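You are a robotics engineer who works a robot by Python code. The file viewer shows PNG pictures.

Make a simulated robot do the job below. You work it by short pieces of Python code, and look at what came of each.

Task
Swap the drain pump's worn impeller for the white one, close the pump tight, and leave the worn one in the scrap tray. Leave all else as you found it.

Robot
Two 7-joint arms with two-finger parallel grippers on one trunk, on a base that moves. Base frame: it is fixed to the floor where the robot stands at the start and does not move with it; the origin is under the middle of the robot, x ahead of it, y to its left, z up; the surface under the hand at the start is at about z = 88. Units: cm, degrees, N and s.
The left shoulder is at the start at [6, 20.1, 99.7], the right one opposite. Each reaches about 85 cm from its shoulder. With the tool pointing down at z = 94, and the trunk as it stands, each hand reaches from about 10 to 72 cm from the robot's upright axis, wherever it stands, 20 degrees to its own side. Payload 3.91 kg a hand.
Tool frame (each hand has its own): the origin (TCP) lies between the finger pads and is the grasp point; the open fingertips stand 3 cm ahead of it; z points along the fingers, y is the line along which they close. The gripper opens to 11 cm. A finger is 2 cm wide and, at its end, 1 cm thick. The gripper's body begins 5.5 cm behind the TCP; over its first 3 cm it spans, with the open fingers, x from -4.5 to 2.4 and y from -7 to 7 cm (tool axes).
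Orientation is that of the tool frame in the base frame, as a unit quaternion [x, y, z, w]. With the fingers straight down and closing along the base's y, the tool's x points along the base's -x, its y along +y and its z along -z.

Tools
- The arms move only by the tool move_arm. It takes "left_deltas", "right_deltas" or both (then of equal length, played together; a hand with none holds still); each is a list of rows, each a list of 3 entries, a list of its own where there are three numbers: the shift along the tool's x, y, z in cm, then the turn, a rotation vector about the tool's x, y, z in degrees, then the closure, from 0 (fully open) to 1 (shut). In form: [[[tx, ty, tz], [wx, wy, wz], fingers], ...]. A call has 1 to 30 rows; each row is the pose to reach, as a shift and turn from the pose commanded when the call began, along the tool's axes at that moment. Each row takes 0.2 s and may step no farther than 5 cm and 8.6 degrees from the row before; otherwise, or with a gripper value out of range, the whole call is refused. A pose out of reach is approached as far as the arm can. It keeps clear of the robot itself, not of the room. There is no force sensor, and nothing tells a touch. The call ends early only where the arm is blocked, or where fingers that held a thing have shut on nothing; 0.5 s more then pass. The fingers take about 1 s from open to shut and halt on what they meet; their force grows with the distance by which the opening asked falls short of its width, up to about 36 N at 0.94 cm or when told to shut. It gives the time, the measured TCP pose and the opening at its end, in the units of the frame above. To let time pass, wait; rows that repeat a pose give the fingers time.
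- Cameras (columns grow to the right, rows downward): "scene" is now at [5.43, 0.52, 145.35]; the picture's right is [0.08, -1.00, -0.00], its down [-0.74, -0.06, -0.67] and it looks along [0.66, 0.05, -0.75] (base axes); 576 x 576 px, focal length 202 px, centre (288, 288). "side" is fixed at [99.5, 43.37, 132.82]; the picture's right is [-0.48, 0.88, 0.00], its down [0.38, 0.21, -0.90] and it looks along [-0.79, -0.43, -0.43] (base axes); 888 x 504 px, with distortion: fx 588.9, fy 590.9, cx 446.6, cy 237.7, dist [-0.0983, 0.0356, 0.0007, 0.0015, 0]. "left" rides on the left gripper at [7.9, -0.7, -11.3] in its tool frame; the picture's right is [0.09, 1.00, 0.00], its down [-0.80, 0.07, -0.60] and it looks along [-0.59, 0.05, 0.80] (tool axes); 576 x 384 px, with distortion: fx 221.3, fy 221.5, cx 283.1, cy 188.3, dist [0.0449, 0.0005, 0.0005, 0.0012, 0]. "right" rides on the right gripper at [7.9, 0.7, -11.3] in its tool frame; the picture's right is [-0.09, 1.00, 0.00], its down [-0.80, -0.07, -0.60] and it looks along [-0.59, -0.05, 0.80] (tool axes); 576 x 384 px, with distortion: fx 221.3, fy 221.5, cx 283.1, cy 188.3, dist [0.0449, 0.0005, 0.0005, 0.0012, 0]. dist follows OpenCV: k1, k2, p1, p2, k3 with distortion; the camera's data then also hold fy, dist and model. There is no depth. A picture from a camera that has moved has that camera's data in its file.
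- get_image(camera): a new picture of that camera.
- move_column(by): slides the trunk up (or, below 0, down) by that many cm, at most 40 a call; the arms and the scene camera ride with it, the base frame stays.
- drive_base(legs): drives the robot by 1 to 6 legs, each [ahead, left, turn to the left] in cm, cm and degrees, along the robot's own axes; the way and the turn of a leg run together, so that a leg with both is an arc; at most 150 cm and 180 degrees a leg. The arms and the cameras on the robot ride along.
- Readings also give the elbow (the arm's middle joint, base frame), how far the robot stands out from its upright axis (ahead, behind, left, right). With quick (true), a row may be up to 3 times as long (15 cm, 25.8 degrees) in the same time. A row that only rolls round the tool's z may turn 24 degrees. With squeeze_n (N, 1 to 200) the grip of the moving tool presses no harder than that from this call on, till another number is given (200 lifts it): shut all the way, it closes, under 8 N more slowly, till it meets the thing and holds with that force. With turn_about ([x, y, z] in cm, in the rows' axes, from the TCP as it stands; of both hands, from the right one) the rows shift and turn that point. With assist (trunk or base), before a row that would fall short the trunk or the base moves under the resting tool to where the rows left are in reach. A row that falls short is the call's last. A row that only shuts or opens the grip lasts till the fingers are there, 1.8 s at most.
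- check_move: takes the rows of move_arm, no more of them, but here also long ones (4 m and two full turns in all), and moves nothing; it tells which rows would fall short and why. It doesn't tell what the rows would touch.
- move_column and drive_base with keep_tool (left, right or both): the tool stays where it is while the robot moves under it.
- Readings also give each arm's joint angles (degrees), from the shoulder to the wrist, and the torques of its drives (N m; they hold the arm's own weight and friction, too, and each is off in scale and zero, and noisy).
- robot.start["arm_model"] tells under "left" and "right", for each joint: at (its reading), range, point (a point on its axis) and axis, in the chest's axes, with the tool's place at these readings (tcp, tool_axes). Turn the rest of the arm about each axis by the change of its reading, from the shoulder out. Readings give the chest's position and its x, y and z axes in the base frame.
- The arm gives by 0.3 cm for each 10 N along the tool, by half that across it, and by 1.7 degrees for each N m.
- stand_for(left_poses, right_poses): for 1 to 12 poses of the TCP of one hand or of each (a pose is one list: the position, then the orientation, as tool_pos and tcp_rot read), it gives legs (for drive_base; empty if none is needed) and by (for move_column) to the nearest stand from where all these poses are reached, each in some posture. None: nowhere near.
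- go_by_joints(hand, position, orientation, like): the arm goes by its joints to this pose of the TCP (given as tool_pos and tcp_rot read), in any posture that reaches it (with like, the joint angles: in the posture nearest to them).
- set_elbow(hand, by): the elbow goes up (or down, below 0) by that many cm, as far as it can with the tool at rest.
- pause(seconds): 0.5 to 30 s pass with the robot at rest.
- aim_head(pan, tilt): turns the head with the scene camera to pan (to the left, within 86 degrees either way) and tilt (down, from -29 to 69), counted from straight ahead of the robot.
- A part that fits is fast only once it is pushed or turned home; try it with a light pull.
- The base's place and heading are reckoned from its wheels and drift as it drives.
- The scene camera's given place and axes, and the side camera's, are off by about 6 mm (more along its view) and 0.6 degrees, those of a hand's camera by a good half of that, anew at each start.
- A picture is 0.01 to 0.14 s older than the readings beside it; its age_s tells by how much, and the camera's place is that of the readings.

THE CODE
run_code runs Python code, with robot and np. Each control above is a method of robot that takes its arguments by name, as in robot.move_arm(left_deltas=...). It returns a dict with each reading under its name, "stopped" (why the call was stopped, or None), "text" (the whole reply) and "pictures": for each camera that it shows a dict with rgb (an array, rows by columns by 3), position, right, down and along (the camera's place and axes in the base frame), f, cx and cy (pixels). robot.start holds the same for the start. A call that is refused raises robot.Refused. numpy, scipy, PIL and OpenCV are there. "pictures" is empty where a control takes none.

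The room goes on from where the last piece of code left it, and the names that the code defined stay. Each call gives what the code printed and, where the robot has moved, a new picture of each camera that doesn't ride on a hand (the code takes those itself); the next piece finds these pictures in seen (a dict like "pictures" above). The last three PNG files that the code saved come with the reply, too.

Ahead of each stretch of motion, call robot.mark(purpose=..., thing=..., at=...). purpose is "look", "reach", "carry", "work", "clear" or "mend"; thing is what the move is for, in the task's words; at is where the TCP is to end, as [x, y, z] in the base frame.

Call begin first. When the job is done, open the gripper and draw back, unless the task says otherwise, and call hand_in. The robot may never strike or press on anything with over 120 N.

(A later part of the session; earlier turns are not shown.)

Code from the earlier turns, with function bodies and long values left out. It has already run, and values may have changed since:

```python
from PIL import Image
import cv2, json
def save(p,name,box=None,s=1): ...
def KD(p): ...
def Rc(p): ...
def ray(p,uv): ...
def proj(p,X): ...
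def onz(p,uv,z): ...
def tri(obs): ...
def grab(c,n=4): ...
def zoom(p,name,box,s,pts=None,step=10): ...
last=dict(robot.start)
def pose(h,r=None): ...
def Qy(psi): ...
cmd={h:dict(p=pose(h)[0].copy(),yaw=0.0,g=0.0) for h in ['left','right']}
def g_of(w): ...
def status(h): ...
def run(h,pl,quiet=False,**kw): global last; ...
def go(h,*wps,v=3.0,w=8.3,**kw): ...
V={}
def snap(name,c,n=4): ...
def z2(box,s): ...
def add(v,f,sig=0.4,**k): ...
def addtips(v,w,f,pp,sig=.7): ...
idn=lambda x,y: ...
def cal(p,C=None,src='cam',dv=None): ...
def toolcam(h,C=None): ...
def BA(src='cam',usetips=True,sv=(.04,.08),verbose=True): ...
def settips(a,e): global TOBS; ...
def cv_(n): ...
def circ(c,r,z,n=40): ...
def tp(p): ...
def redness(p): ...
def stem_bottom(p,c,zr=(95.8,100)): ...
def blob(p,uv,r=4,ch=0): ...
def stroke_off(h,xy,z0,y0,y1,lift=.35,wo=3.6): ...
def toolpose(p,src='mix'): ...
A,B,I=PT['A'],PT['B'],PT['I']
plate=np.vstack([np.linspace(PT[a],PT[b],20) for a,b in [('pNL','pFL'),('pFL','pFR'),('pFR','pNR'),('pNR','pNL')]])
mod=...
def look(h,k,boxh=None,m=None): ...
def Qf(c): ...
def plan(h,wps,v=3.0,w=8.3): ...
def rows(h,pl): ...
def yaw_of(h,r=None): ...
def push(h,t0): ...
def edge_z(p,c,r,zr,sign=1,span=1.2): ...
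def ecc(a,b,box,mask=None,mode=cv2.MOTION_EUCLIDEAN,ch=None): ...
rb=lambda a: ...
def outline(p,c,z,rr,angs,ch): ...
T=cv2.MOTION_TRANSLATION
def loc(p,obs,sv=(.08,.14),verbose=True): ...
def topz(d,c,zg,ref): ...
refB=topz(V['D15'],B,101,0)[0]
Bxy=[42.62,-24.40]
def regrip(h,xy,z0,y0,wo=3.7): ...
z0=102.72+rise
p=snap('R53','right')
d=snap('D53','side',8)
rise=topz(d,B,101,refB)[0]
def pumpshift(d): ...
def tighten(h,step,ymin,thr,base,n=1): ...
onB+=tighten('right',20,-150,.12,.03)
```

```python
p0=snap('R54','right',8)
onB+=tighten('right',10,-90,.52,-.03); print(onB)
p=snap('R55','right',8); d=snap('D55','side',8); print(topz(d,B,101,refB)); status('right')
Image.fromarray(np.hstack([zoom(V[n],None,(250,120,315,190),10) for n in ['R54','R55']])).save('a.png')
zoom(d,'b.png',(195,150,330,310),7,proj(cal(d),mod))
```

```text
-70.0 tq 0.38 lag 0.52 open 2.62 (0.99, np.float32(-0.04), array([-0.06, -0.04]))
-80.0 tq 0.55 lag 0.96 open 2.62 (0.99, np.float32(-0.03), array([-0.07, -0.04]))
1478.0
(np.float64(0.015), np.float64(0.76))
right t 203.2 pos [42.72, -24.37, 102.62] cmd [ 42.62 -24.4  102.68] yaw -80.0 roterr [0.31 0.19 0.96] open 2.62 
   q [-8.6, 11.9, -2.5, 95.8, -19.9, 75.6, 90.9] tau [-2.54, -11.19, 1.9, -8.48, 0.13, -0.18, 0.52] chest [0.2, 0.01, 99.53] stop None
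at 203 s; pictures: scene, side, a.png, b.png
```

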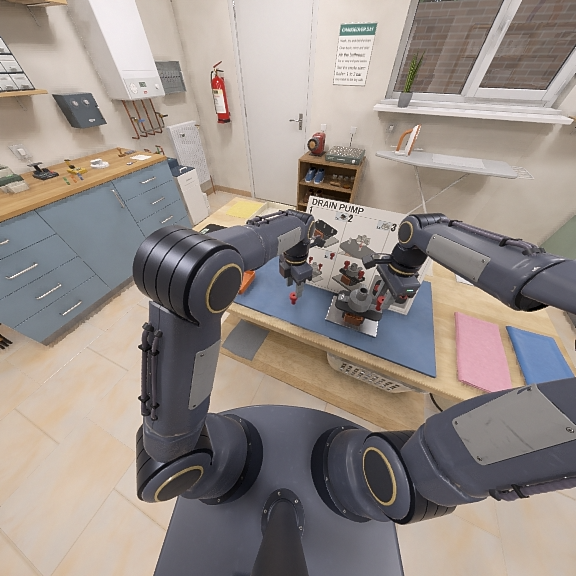

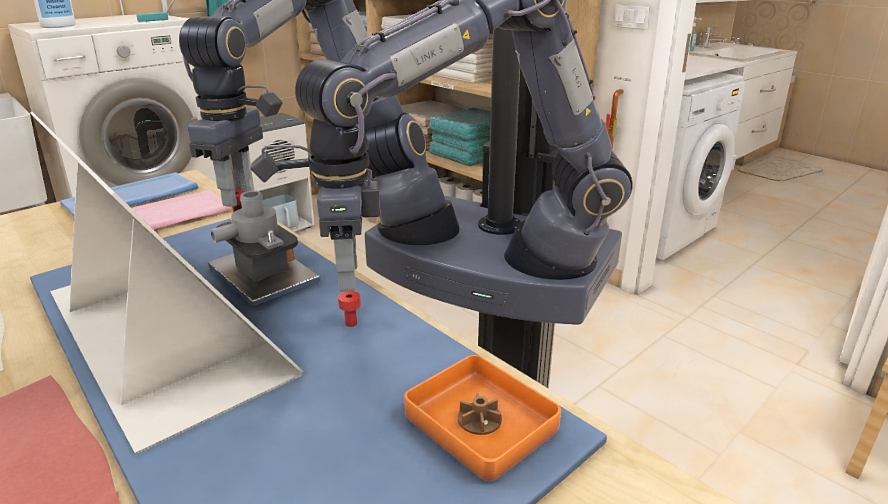

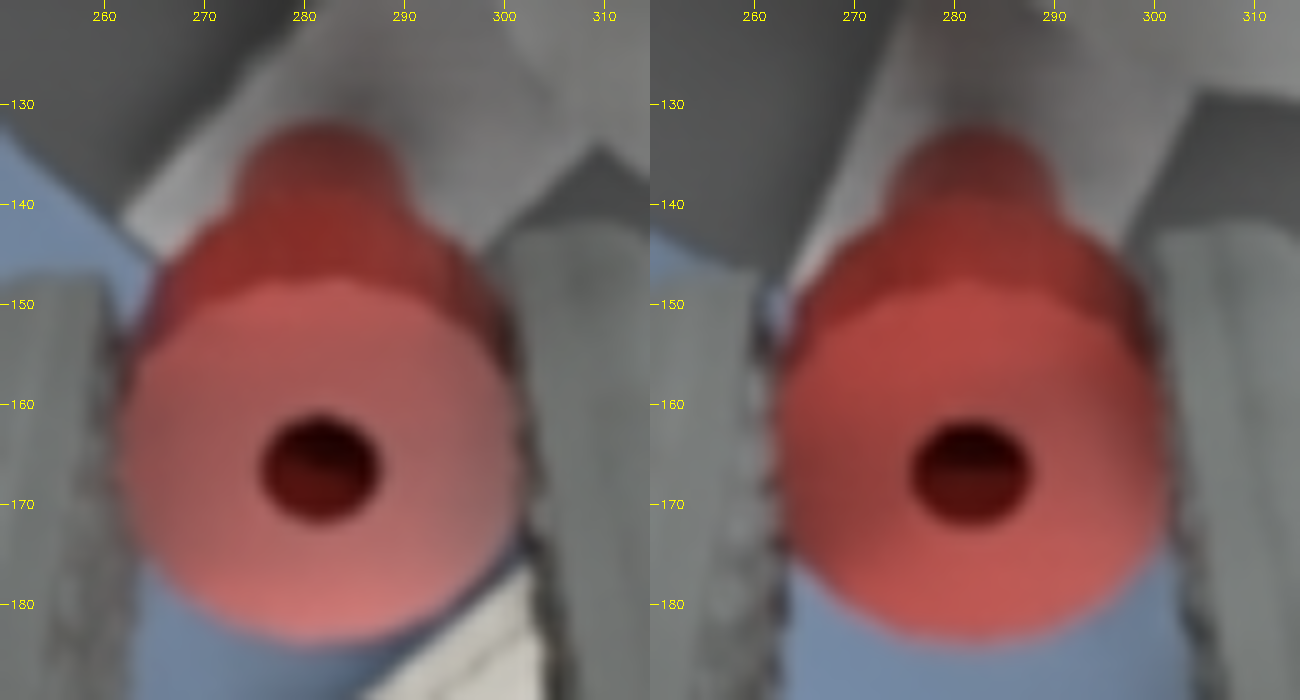

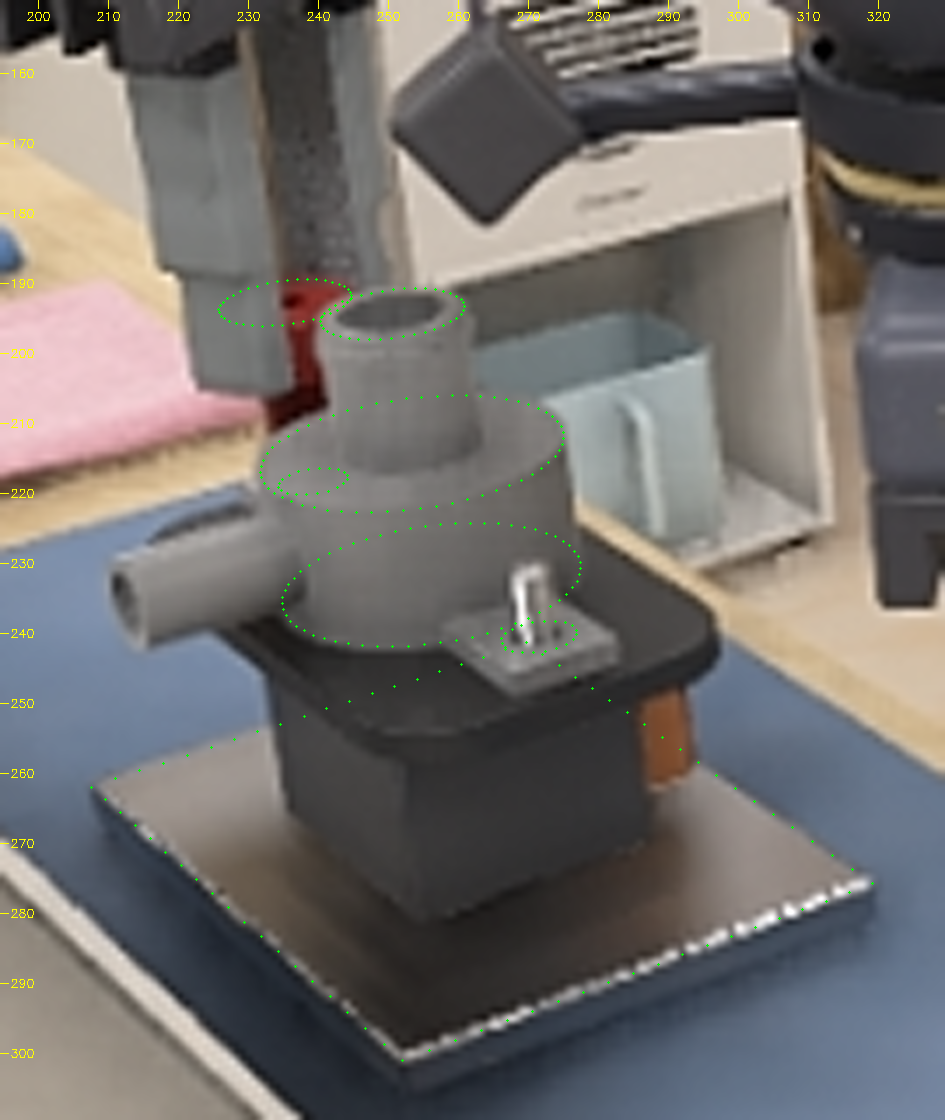

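```python
robot.mark(purpose='clear',thing="pump's right red nut",at=[36,-38,111])
go('right',dict(g=g_of(4.0)),dict(z=106.5,n=2),dict(p=[40.5,-28.5,109.5],g=0),dict(p=[36,-38,111]))
d=snap('D56','side',8); print('B height',topz(d,B,101,refB))
p=snap('L56','left'); uv=blob(p,(283,143),9); X=onz(cal(p),uv,93.33); print(uv,X,tp(p))
# offset of the nut from the tool's axis
off=(X-tp(p))[:2]; print(off)
```

```text
right t 205.9 pos [35.97, -38.07, 111.14] cmd [ 36. -38. 111.] yaw -80.0 roterr [-0.01  0.16 -0.02] open 11.01 
   q [0.1, -1.4, -10.4, 86.8, -20.0, 90.6, 68.5] tau [-0.66, -5.41, 1.85, -6.61, 0.04, 0.01, -0.04] chest [0.14, -0.01, 99.53] stop None
B height (np.float64(-0.005), np.float64(0.05))
[283.41 143.32] [48.48  1.16 93.33] [48.34  1.18 98.95]
[ 0.14 -0.02]
at 206 s; pictures: scene, side
```

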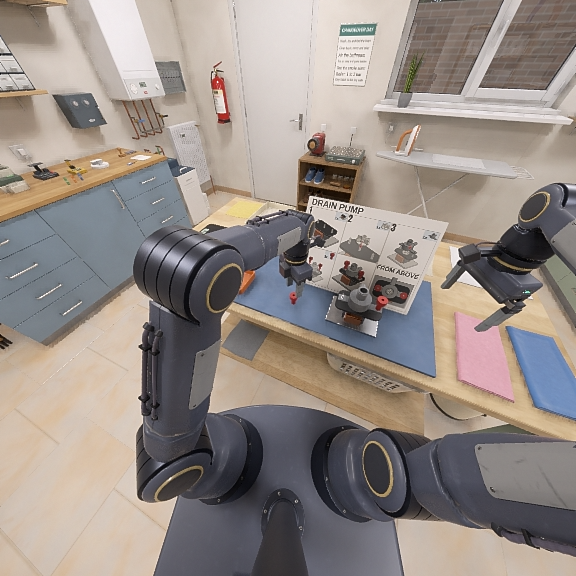

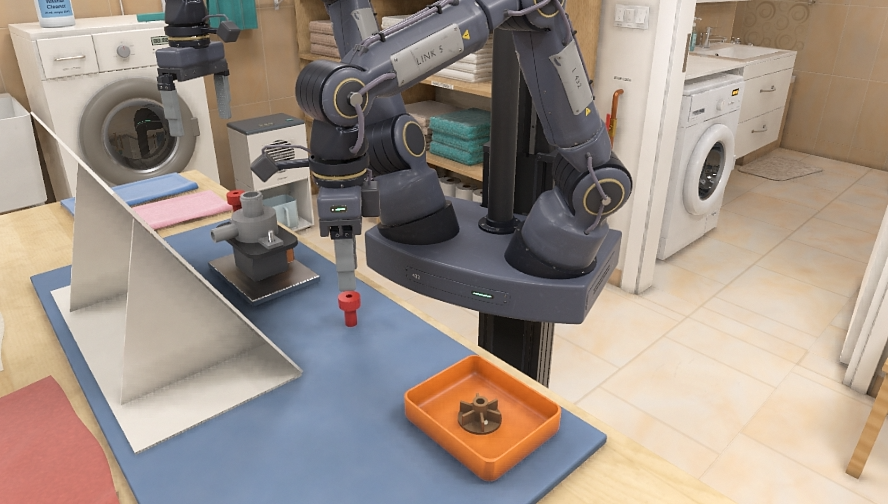

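```python
robot.mark(purpose='reach',thing="pump's left red nut",at=[48.6,1.02,95.2])
go('left',dict(p=[48.6,1.02,95.22],n=3,g=g_of(3.6)),dict(g=1))
p=snap('L57','left'); print(blob(p,(285,167),10))
if 2.5<last['left_opening']<2.85:
    Axy=[46.17,-14.29]
    robot.mark(purpose='carry',thing="pump's left red nut",at=Axy+[103.3])
    go('left',dict(z=98.5,n=2),dict(p=[48.2,-1.5,103]),dict(p=[47,-9,105.8]),dict(p=Axy+[105.8],yaw=122),dict(z=104.85,n=2))
    p=snap('L58','left'); d=snap('D58','side'); print(tp(p),blob(p,(285,167),10))
    mA=np.vstack([circ(A,.75,98.85,20),circ(A,1.4,103.05),circ(B,1.4,B[2]),circ(A,.3,98.3,10),circ(A,.38,96.7,10),plate])
    zoom(p,'a.png',(220,30,470,195),5,proj(cal(p),mA))
    zoom(d,'b.png',(240,185,305,255),14,proj(cal(d),mA))
```

```text
left t 207.6 pos [48.49, 1.08, 95.2] cmd [48.6   1.02 95.22] yaw 125.0 roterr [ 0.16  0.3  -0.03] open 2.69 
   q [-48.6, 44.9, -32.0, 81.7, 3.8, 66.6, 146.3] tau [-5.33, -14.06, -0.81, -6.12, 0.24, -0.21, -0.09] chest [0.14, -0.01, 99.53] stop None
[284.77 168.21]
left t 210.1 pos [46.12, -14.25, 104.81] cmd [ 46.17 -14.29 104.85] yaw 122.0 roterr [-0.04  0.16 -0.05] open 2.69 
   q [-57.3, 55.4, -28.3, 51.6, 7.4, 89.4, 158.8] tau [-5.4, -16.97, -0.99, -6.29, 0.26, -0.29, -0.08] chest [0.14, -0.04, 99.53] stop None
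[ 46.1  -14.19 104.83] [284.79 168.08]
at 210 s; pictures: scene, side, a.png, b.png
```

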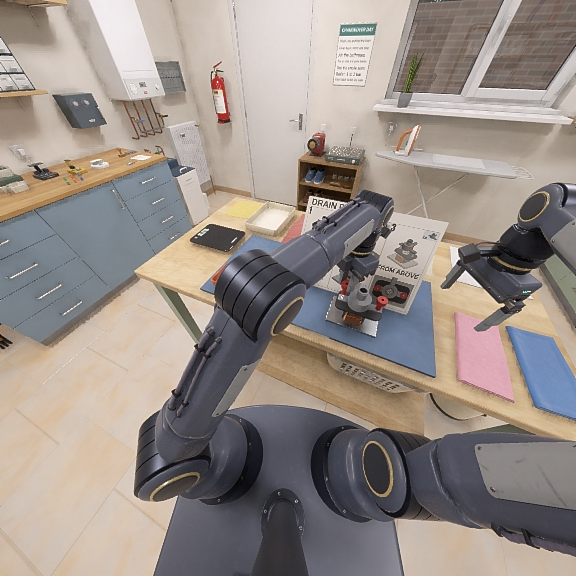

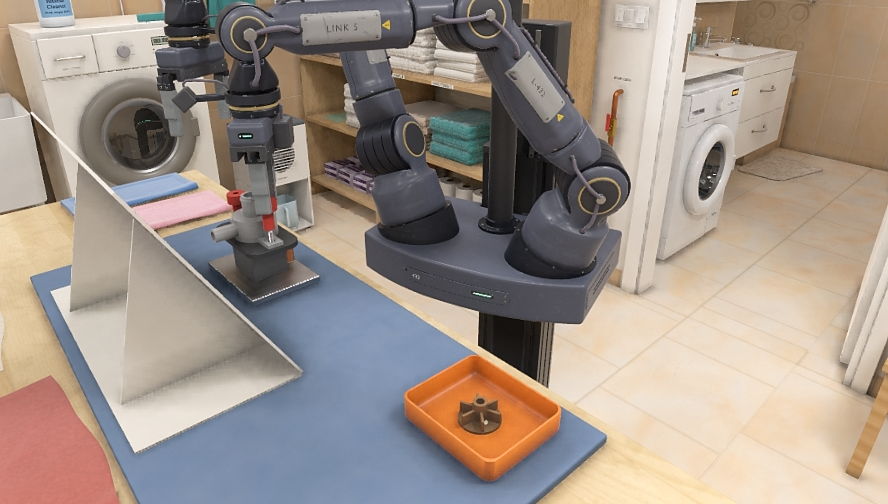

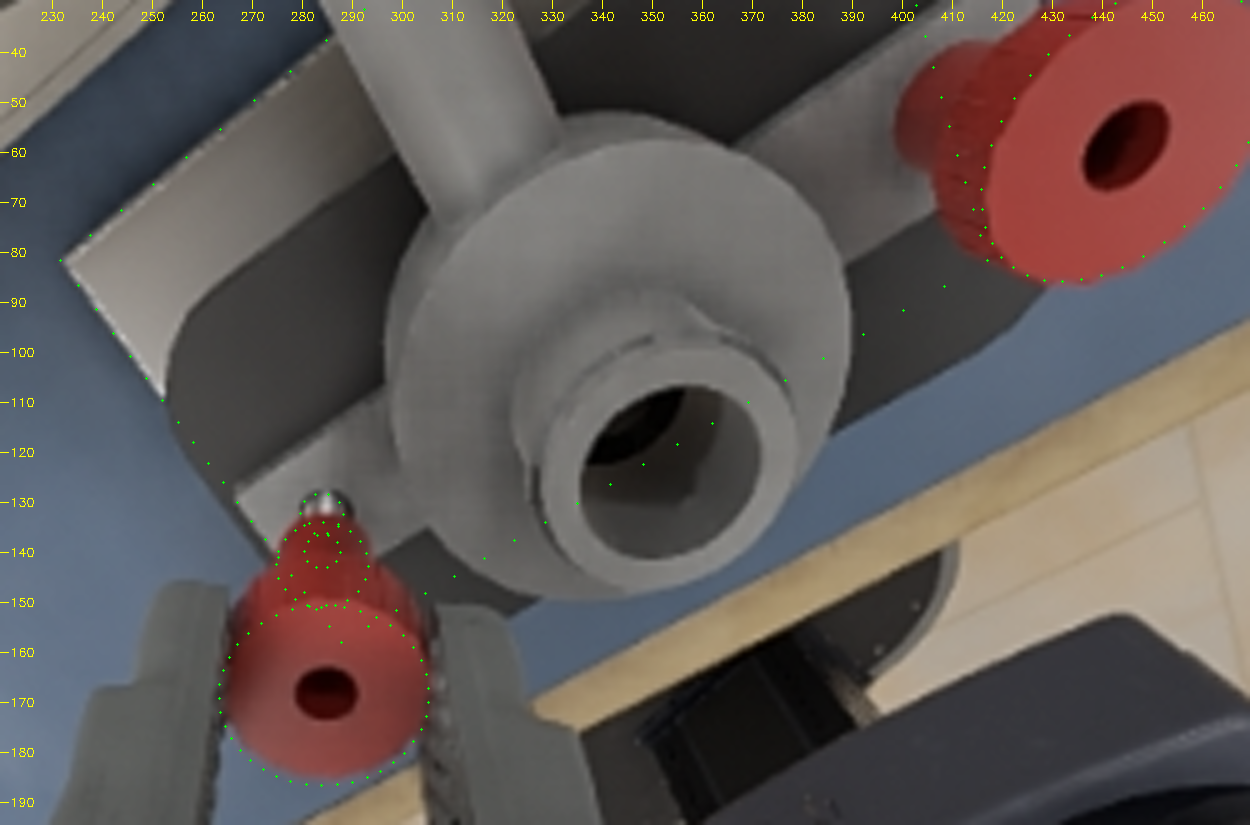

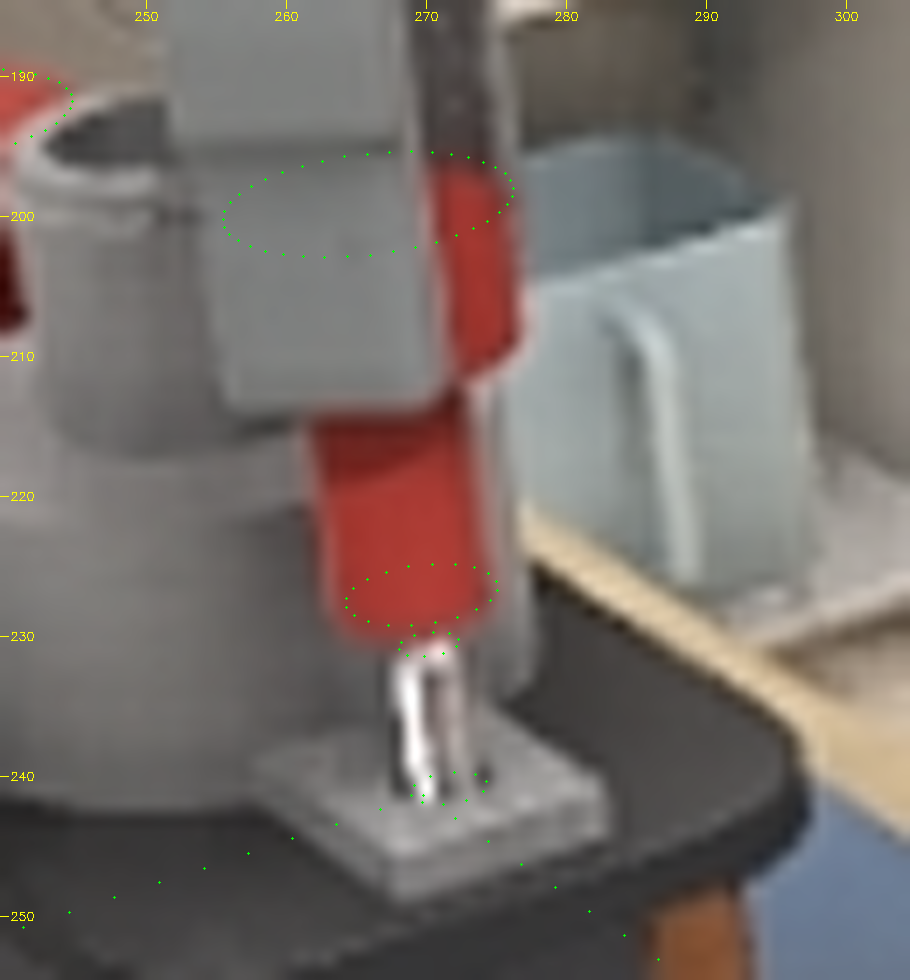

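```python
t0=last['left_joint torques']
Axy=[46.11,-14.20]
go('left',dict(p=Axy+[104.6]),dict(z=103.85,n=3)); F=push('left',t0); print('F',F)
if F<5:
    go('left',dict(z=103.15,n=3)); print('F',push('left',t0))
p=snap('L59','left'); d=snap('D59','side',8); print(tp(p),blob(p,(285,167),10),stem_bottom(d,A)-96.85,[stem_bottom(V[n],A) for n in ['D0','D2','D9','D58','D59']])
zoom(d,'b.png',(240,185,305,255),14,proj(cal(d),mod))
```

```text
left t 211.2 pos [46.04, -14.16, 103.78] cmd [ 46.11 -14.2  103.85] yaw 122.0 roterr [-0.   -0.   -0.05] open 2.69 
   q [-57.5, 55.4, -28.3, 53.6, 7.4, 87.5, 158.6] tau [-5.7, -16.56, -1.3, -6.95, 0.19, -0.28, -0.11] chest [0.14, -0.05, 99.53] stop None
F -0.4
left t 212.1 pos [46.01, -14.05, 103.34] cmd [ 46.11 -14.2  103.15] yaw 122.0 roterr [-0.   -0.   -0.05] open 2.69 
   q [-57.5, 55.5, -28.3, 54.4, 7.4, 86.6, 158.6] tau [-4.59, -14.4, -0.65, -5.35, 0.37, -0.23, -0.06] chest [0.12, -0.05, 99.54] stop None
F 5.4
[ 46.04 -14.04 103.39] [284.79 167.98] 0.37000000000000455 [np.float64(96.8), np.float64(96.79), np.float64(97.21), np.float64(98.72), np.float64(97.22)]
at 212 s; pictures: scene, side, b.png
```

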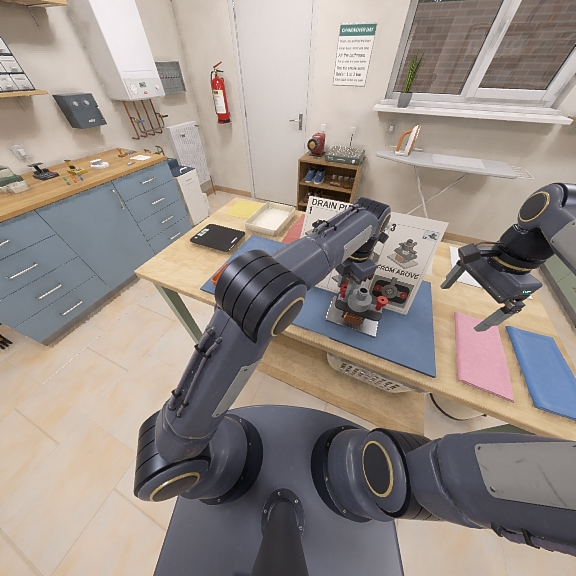

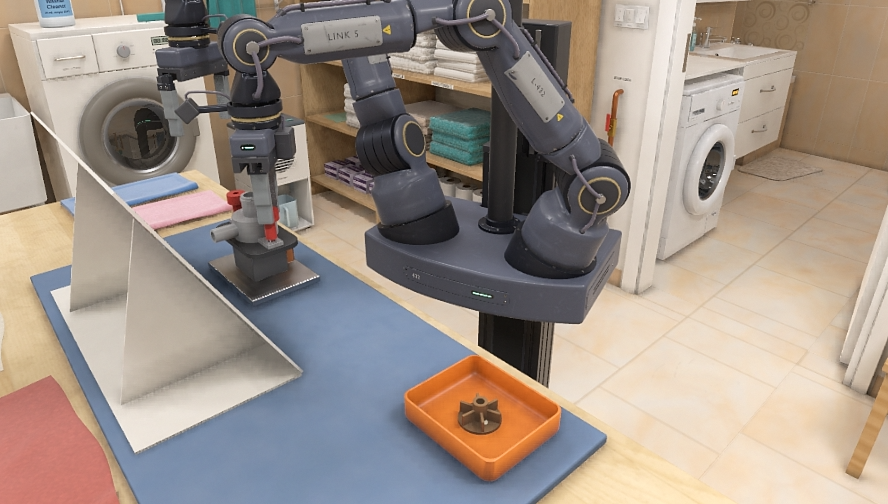

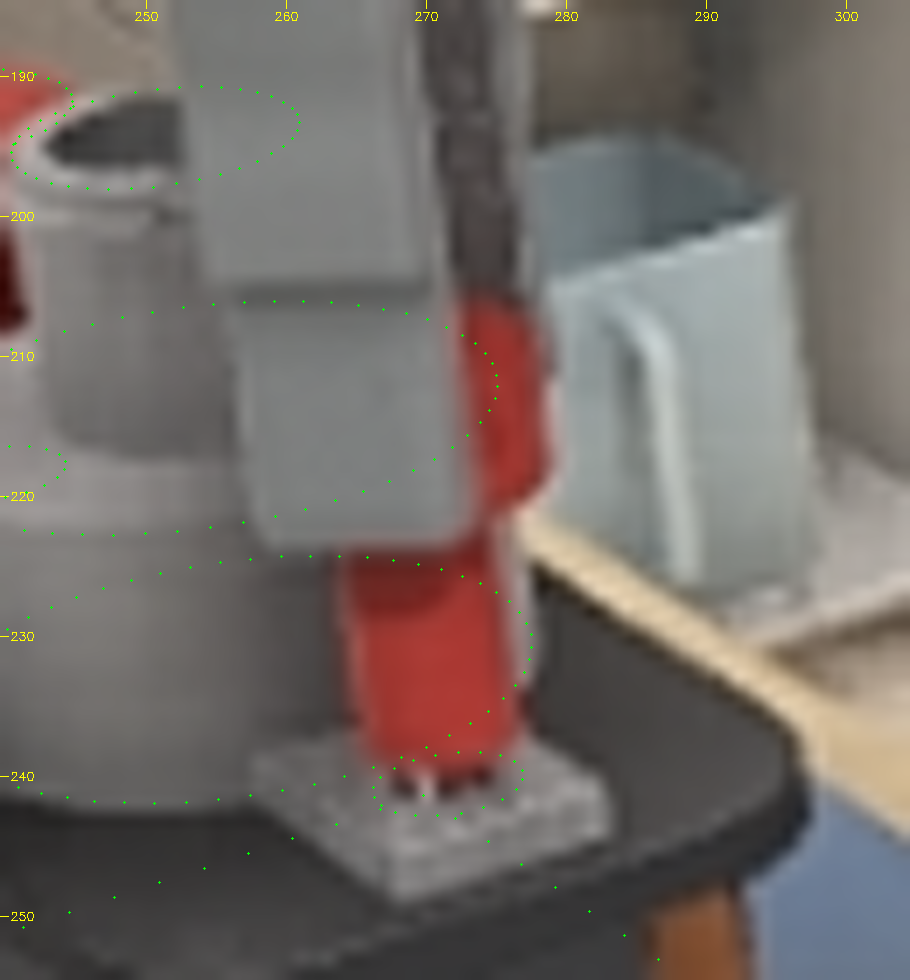

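```python
robot.mark(purpose='work',thing="pump's left red nut (screw on)",at=[46.14,-14.22,102.85])
Axy=[46.14,-14.22]
go('left',dict(p=Axy+[103.05],yaw=-220,w=23.5)); onA=342
d=snap('D60','side',8); rise=stem_bottom(d,A)-96.8; print('==',onA,rise)
if rise<.37 and not last['stopped']:
    for i in range(3):
        z0=102.86+(1440-onA)/360*.115
        regrip('left',Axy,z0,124,3.6)
        go('left',dict(yaw=-220,z=z0-.14,w=23.5)); onA+=344
        d=snap('D%d'%(61+i),'side',8); p=snap('L%d'%(61+i),'left'); rise=stem_bottom(d,A)-96.8; print('==',onA,rise,blob(p,(285,167),10),pumpshift(d))
        if last['stopped'] or abs(last['left_joint torques'][6]+.08)>.2: break
zoom(d,'b.png',(195,150,330,310),7,proj(cal(d),mod))
```

```text
left t 215.6 pos [46.07, -14.15, 103.19] cmd [ 46.14 -14.22 103.05] yaw -220.0 roterr [-0.22  0.08  0.01] open 2.69 
   q [-29.8, 57.0, 36.4, 54.8, -40.7, 93.5, -159.3] tau [-5.36, -15.84, 2.62, -3.37, 0.12, 0.02, -0.15] chest [0.15, -0.03, 99.54] stop None
== 342 0.3100000000000023
left t 220.2 pos [46.09, -14.15, 103.19] cmd [ 46.14 -14.22 103.21] yaw 124.0 roterr [-0.21 -0.15  0.21] open 2.61 
   q [-58.1, 55.6, -29.5, 54.8, 8.3, 86.2, 160.5] tau [-5.41, -16.39, -1.21, -6.49, 0.3, -0.14, -0.09] chest [0.14, -0.04, 99.56] stop None
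left t 223.8 pos [46.17, -14.23, 103.03] cmd [ 46.14 -14.22 103.07] yaw -220.0 roterr [0.15 0.07 0.01] open 2.64 
   q [-29.5, 57.5, 37.4, 54.6, -41.7, 94.0, -159.1] tau [-6.2, -18.45, 3.06, -5.11, 0.06, 0.03, -0.1] chest [0.16, -0.03, 99.55] stop None
== 686 0.21000000000000796 [284.83 168.12] (0.918, np.float32(0.08), array([-0.27, -0.3 ]))
left t 228.6 pos [46.17, -14.22, 103.01] cmd [ 46.14 -14.22 103.1 ] yaw 124.0 roterr [-0.05 -0.1   0.05] open 2.69 
   q [-58.3, 55.7, -29.9, 55.0, 8.5, 86.0, 160.1] tau [-5.19, -17.43, -1.15, -6.54, 0.12, 0.15, -0.11] chest [0.15, -0.06, 99.54] stop None
left t 232.1 pos [46.07, -14.19, 102.94] cmd [ 46.14 -14.22 102.96] yaw -220.0 roterr [ 0.22 -0.08 -0.24] open 2.7 
   q [-29.4, 57.4, 37.2, 55.1, -41.6, 93.5, -159.1] tau [-4.87, -18.52, 3.14, -5.47, -0.15, 0.46, -0.16] chest [0.21, -0.13, 99.8] stop None
== 1030 0.10000000000000853 [284.82 168.39] (0.925, np.float32(0.09), array([-0.24, -0.27]))
left t 236.9 pos [46.07, -14.08, 102.93] cmd [ 46.14 -14.22 102.99] yaw 124.0 roterr [-0.04  0.41 -0.05] open 2.62 
   q [-57.5, 55.7, -28.5, 54.8, 7.7, 86.2, 160.3] tau [-4.15, -16.98, -1.91, -6.81, -0.15, -0.27, -0.1] chest [0.16, -0.13, 99.81] stop None
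left t 240.4 pos [46.01, -14.23, 102.89] cmd [ 46.14 -14.22 102.85] yaw -220.0 roterr [ 0.08  0.22 -0.24] open 2.62 
   q [-29.6, 57.4, 36.6, 55.0, -41.1, 93.3, -159.4] tau [-4.63, -16.32, 2.11, -5.49, -0.58, -0.37, -0.15] chest [0.05, -0.11, 99.72] stop None
== 1374 -0.009999999999990905 [284.89 167.3 ] (0.924, np.float32(0.12), array([-0.24, -0.27]))
at 240 s; pictures: scene, side, b.png
```

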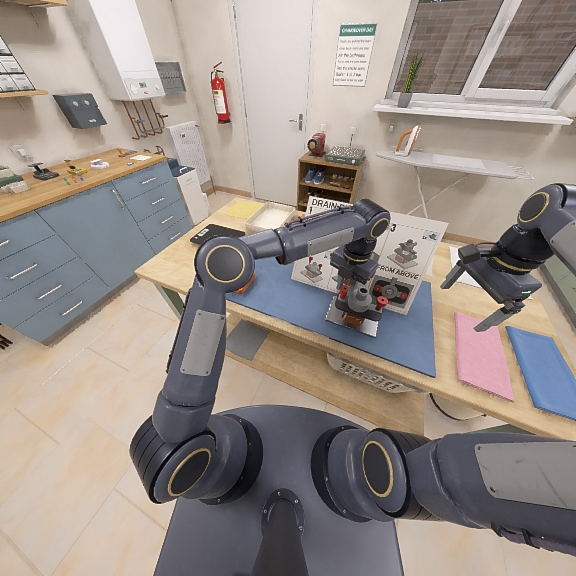

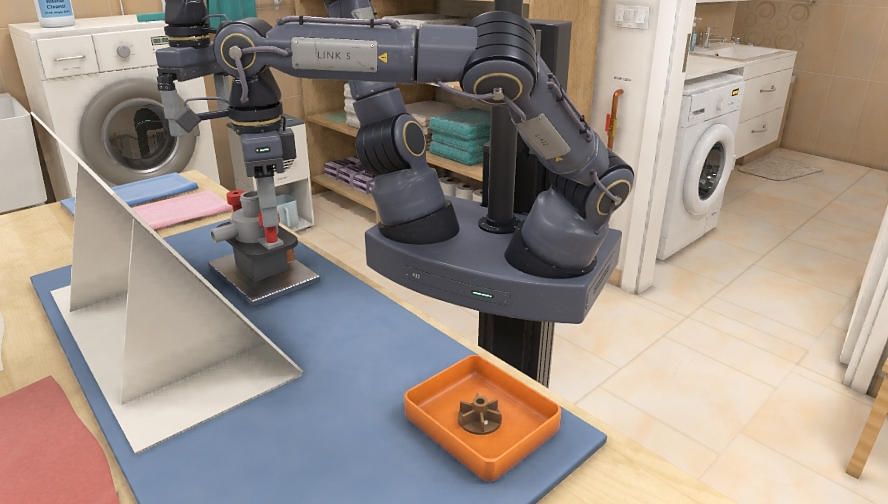

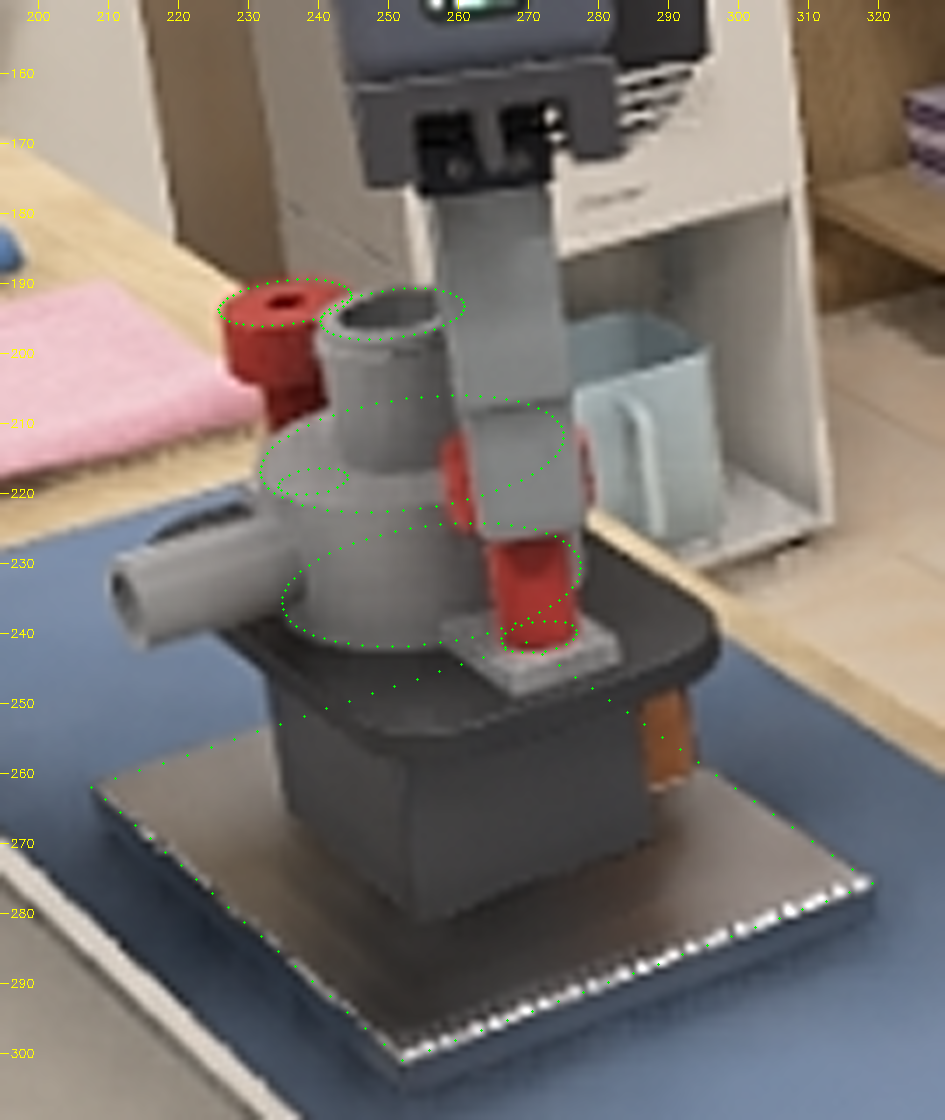

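```python
def pumpshift(d): return ecc(V['D63'],d,(205,250,300,308))
regrip('left',Axy,102.84,-60,3.6)
onA+=tighten('left',60,-120,.2,-.09,n=4)
if abs(last['left_joint torques'][6]+.09)<.2: onA+=tighten('left',20,-190,.2,-.09)
if abs(last['left_joint torques'][6]+.09)<.52: onA+=tighten('left',10,cmd['left']['yaw']-40,.52,-.09)
print(onA); status('left')
d=snap('D64','side',8); print(stem_bottom(d,A)-96.8)
zoom(d,'b.png',(195,150,330,310),7,proj(cal(d),mod))
```

```text
left t 243.8 pos [46.03, -14.2, 102.84] cmd [ 46.14 -14.22 102.84] yaw -60.0 roterr [-0.26  0.02  0.1 ] open 2.65 
   q [-41.3, 53.1, 8.4, 55.4, -19.9, 87.1, -9.0] tau [-5.82, -16.95, 1.53, -5.9, 0.33, -0.16, -0.08] chest [0.09, -0.12, 99.68] stop None
-120.0 tq 0.01 lag -0.25 open 2.65 (0.996, np.float32(-0.0), array([-0.02, -0.01]))
-140.0 tq -0.26 lag 0.24 open 2.63 (0.996, np.float32(-0.0), array([-0.02, -0.02]))
-150.0 tq -0.34 lag 0.49 open 2.62 (0.998, np.float32(0.0), array([ 0.  , -0.02]))
-160.0 tq -0.5 lag 0.87 open 2.62 (0.998, np.float32(0.01), array([ 0.  , -0.01]))
-170.0 tq -0.68 lag 1.02 open 2.66 (0.998, np.float32(-0.0), array([-0.  , -0.01]))
1484
left t 247.4 pos [46.14, -14.2, 102.75] cmd [ 46.14 -14.22 102.84] yaw -170.0 roterr [-0.2  -0.36  1.02] open 2.66 
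   q [-32.9, 55.2, 28.0, 55.7, -34.7, 90.4, -110.8] tau [-6.39, -17.56, 2.79, -5.28, 0.13, 0.53, -0.77] chest [0.1, -0.16, 99.79] stop None
-0.01999999999999602
at 247 s; pictures: scene, side, b.png
```

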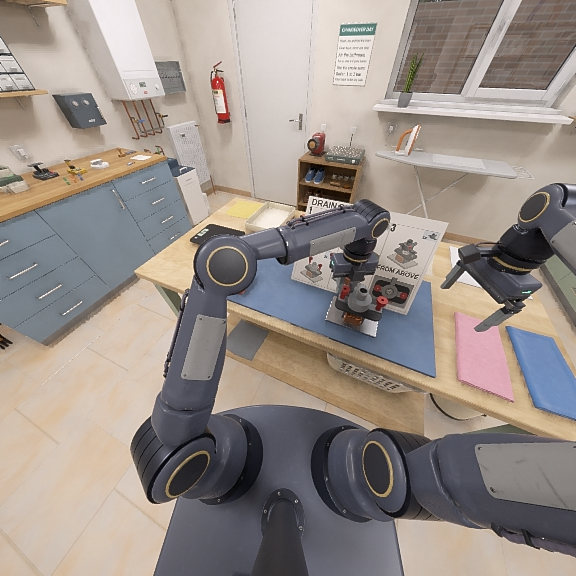

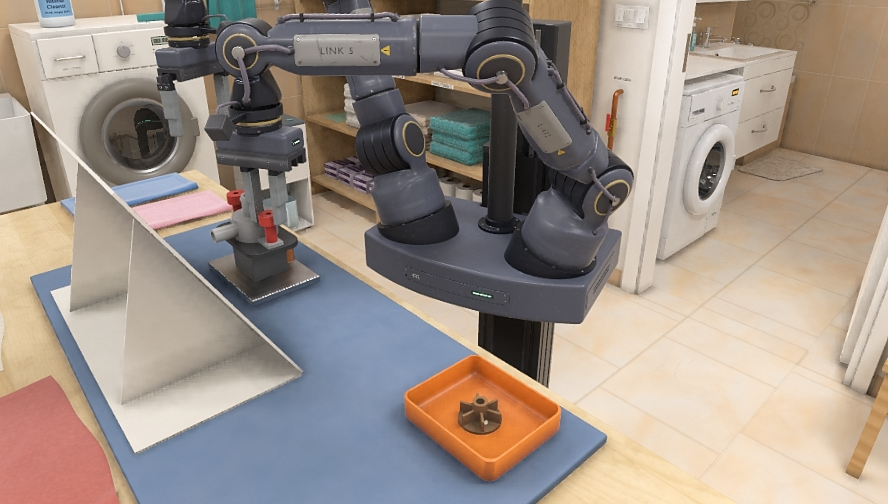

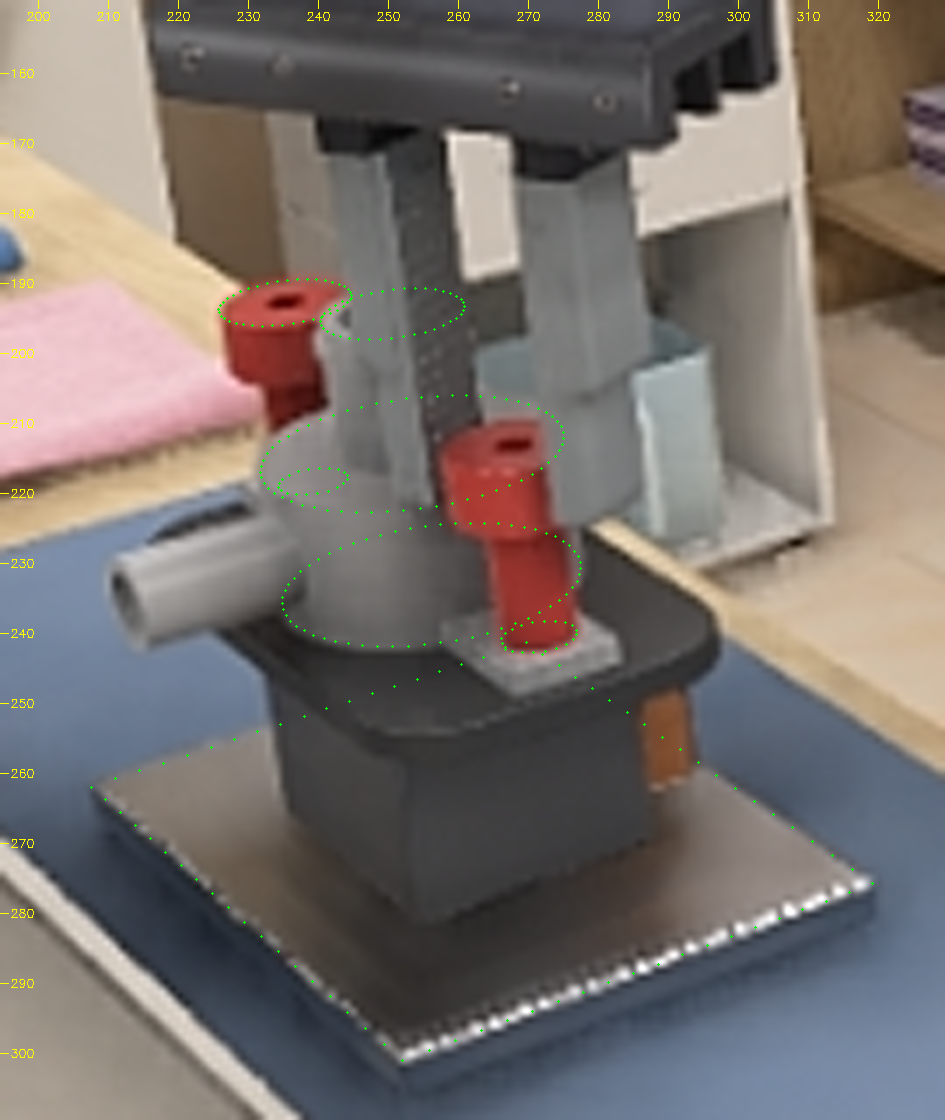

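```python
robot.mark(purpose='clear',thing="pump's left red nut",at=[43,3,112])
go('left',dict(g=g_of(3.6)),dict(z=106.8,n=2),dict(p=[45.3,-9.5,110],g=0),dict(p=[43,3,112]))
d=snap('D65','side',8); s=snap('S65','scene'); p=snap('L65','left')
print('A',topz(d,A,101,topz(V['D0'],A,101,0)[0]),'B',topz(d,B,101,refB),'pump',ecc(V['D0'],d,(205,250,322,308)),'cover',ecc(V['D0'],d,(208,224,260,245),mode=T),'tray',ecc(V['D0'],d,(400,440,565,485),mode=T))
Image.fromarray(np.hstack([zoom(V[n],None,(200,175,325,310),6) for n in ['D0','D65']])).save('a.png')
zoom(s,'b.png',(190,190,460,380),4,step=0)
Image.fromarray(np.hstack([cv2.resize(zoom(V['L32'],None,(0,0,576,384),1,step=0),(720,480)),zoom(V['S0'],None,(208,272,248,300),17,step=0)[:480] if False else cv2.resize(zoom(V['S0'],None,(208,272,248,300),17,step=0),(686,480))])).save('c.png')
```

```text
left t 250.4 pos [43.04, 3.08, 112.06] cmd [ 43.   3. 112.] yaw -170.0 roterr [-0.1  -0.12 -0.13] open 11.01 
   q [-15.6, 29.1, 33.1, 73.4, -29.1, 96.4, -122.5] tau [-5.44, -12.07, 2.1, -5.59, 0.11, -0.05, -0.02] chest [0.18, -0.11, 99.61] stop None
A (np.float64(0.005), np.float64(0.13)) B (np.float64(-0.0), np.float64(0.08)) pump (0.986, np.float32(-0.0), array([0.13, 0.02])) cover (0.989, np.float32(0.0), array([ 0.01, -0.07])) tray (0.98, np.float32(0.0), array([0.23, 0.08]))
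at 250 s; pictures: scene, side, a.png, b.png, c.png
```

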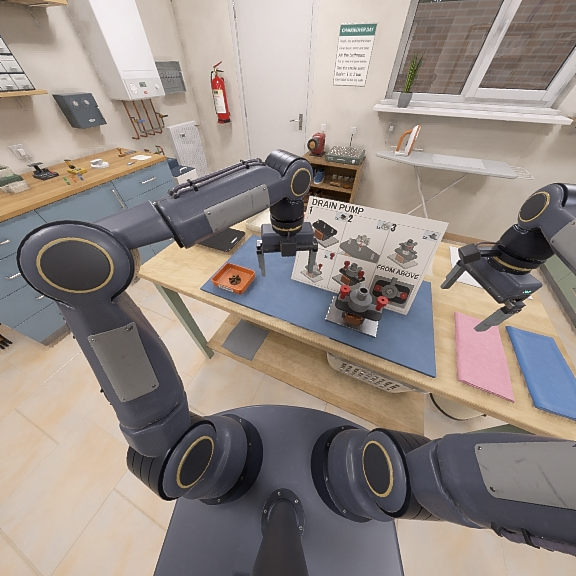

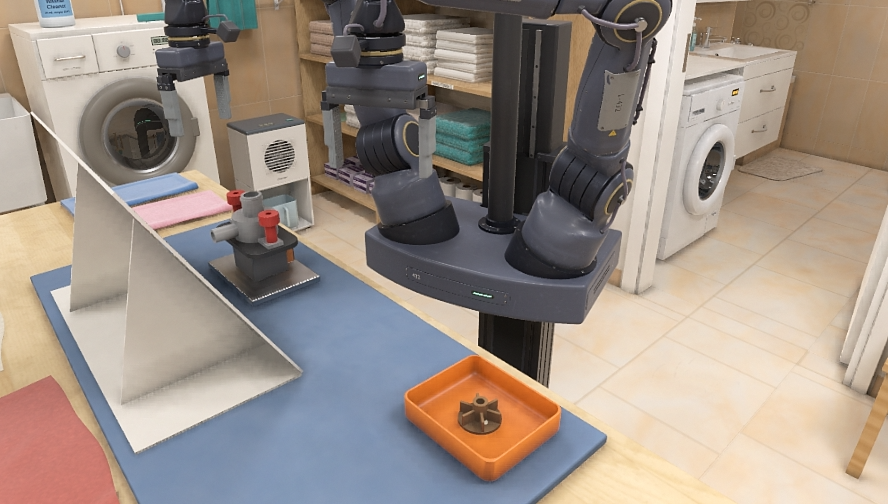

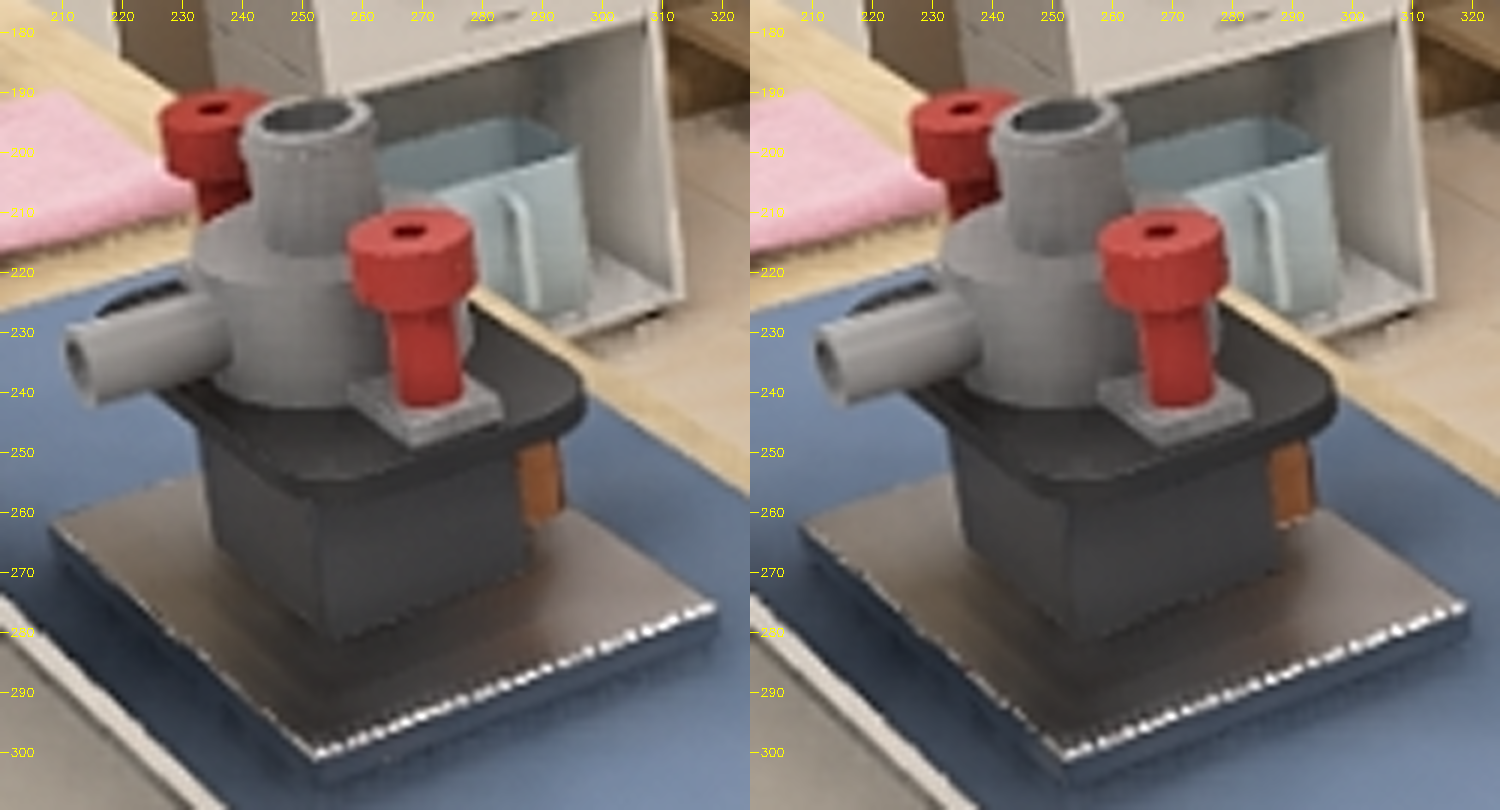

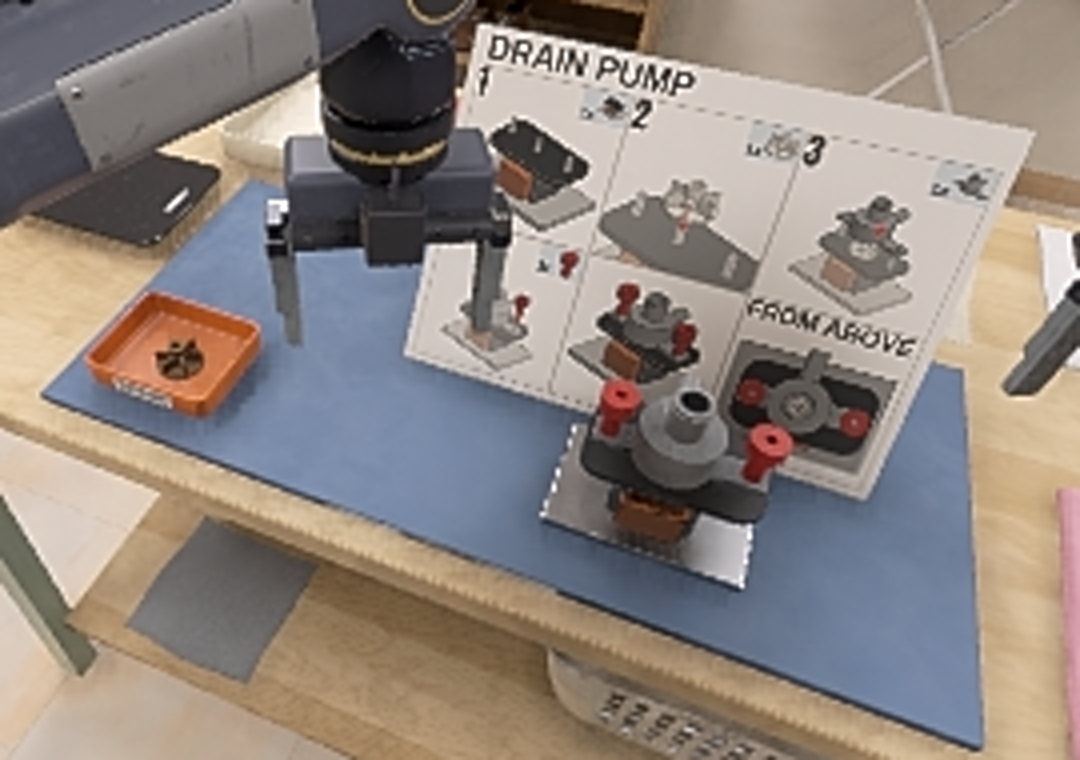

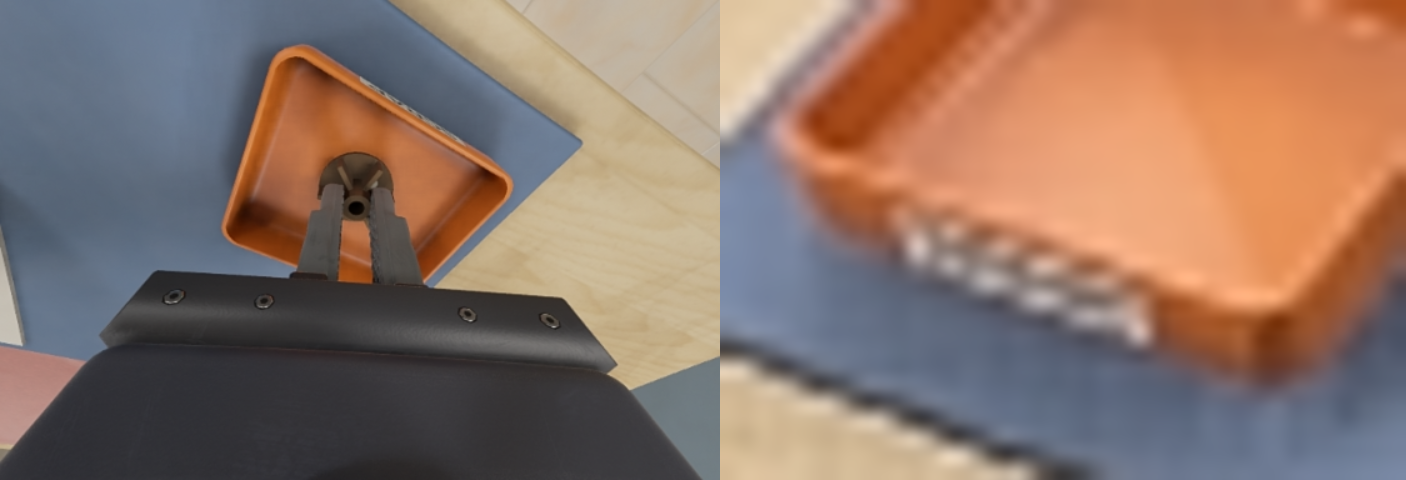

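```python
a=np.array([53.6,31.6,0]); b=np.array([49.7,20.2,0])
ss,zz=np.meshgrid(np.linspace(0,1,480),np.linspace(93.5,87.5,240))
X=a+ss[...,None]*(b-a); X[...,2]=zz
ims=[]
for n,p in V.items():
    if p['cam'] not in('left','right'): continue
    q=cal(p); c=(a+b)/2+[0,0,90.5]
    if (c-q['position'])@q['along']<5: continue
    u=proj(q,c)[0]
    if not(10<u[0]<566 and 5<u[1]<240): continue
    uv=proj(q,X.reshape(-1,3)).reshape(240,480,2).astype(np.float32)
    im=cv2.remap(p['rgb'],uv[...,0],uv[...,1],cv2.INTER_CUBIC); cv2.putText(im,n,(5,20),0,.6,(255,255,0),1); ims.append(im)
print(len(ims)); ims=ims[:15]
while len(ims)%3: ims.append(ims[0]*0)
Image.fromarray(np.vstack([np.hstack(ims[i:i+3]) for i in range(0,len(ims),3)])).save('a.png')
```

```text
6
at 250 s; pictures: a.png
```

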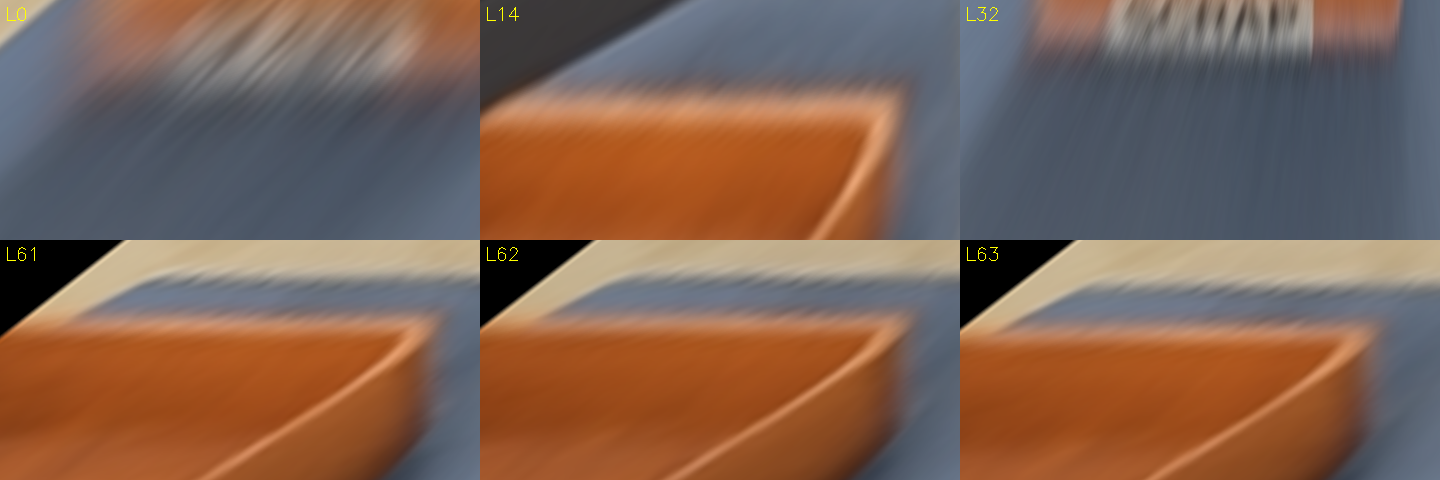

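```python
ss,zz=np.meshgrid(np.linspace(.2,.85,700),np.linspace(95.2,91.5,260))
X=a+ss[...,None]*(b-a); X[...,2]=zz
p=V['L32']; uv=proj(cal(p),X.reshape(-1,3)).reshape(260,700,2).astype(np.float32)
Image.fromarray(cv2.remap(p['rgb'],uv[...,0],uv[...,1],cv2.INTER_CUBIC)).save('a.png')
```

```text
at 250 s; pictures: a.png
```

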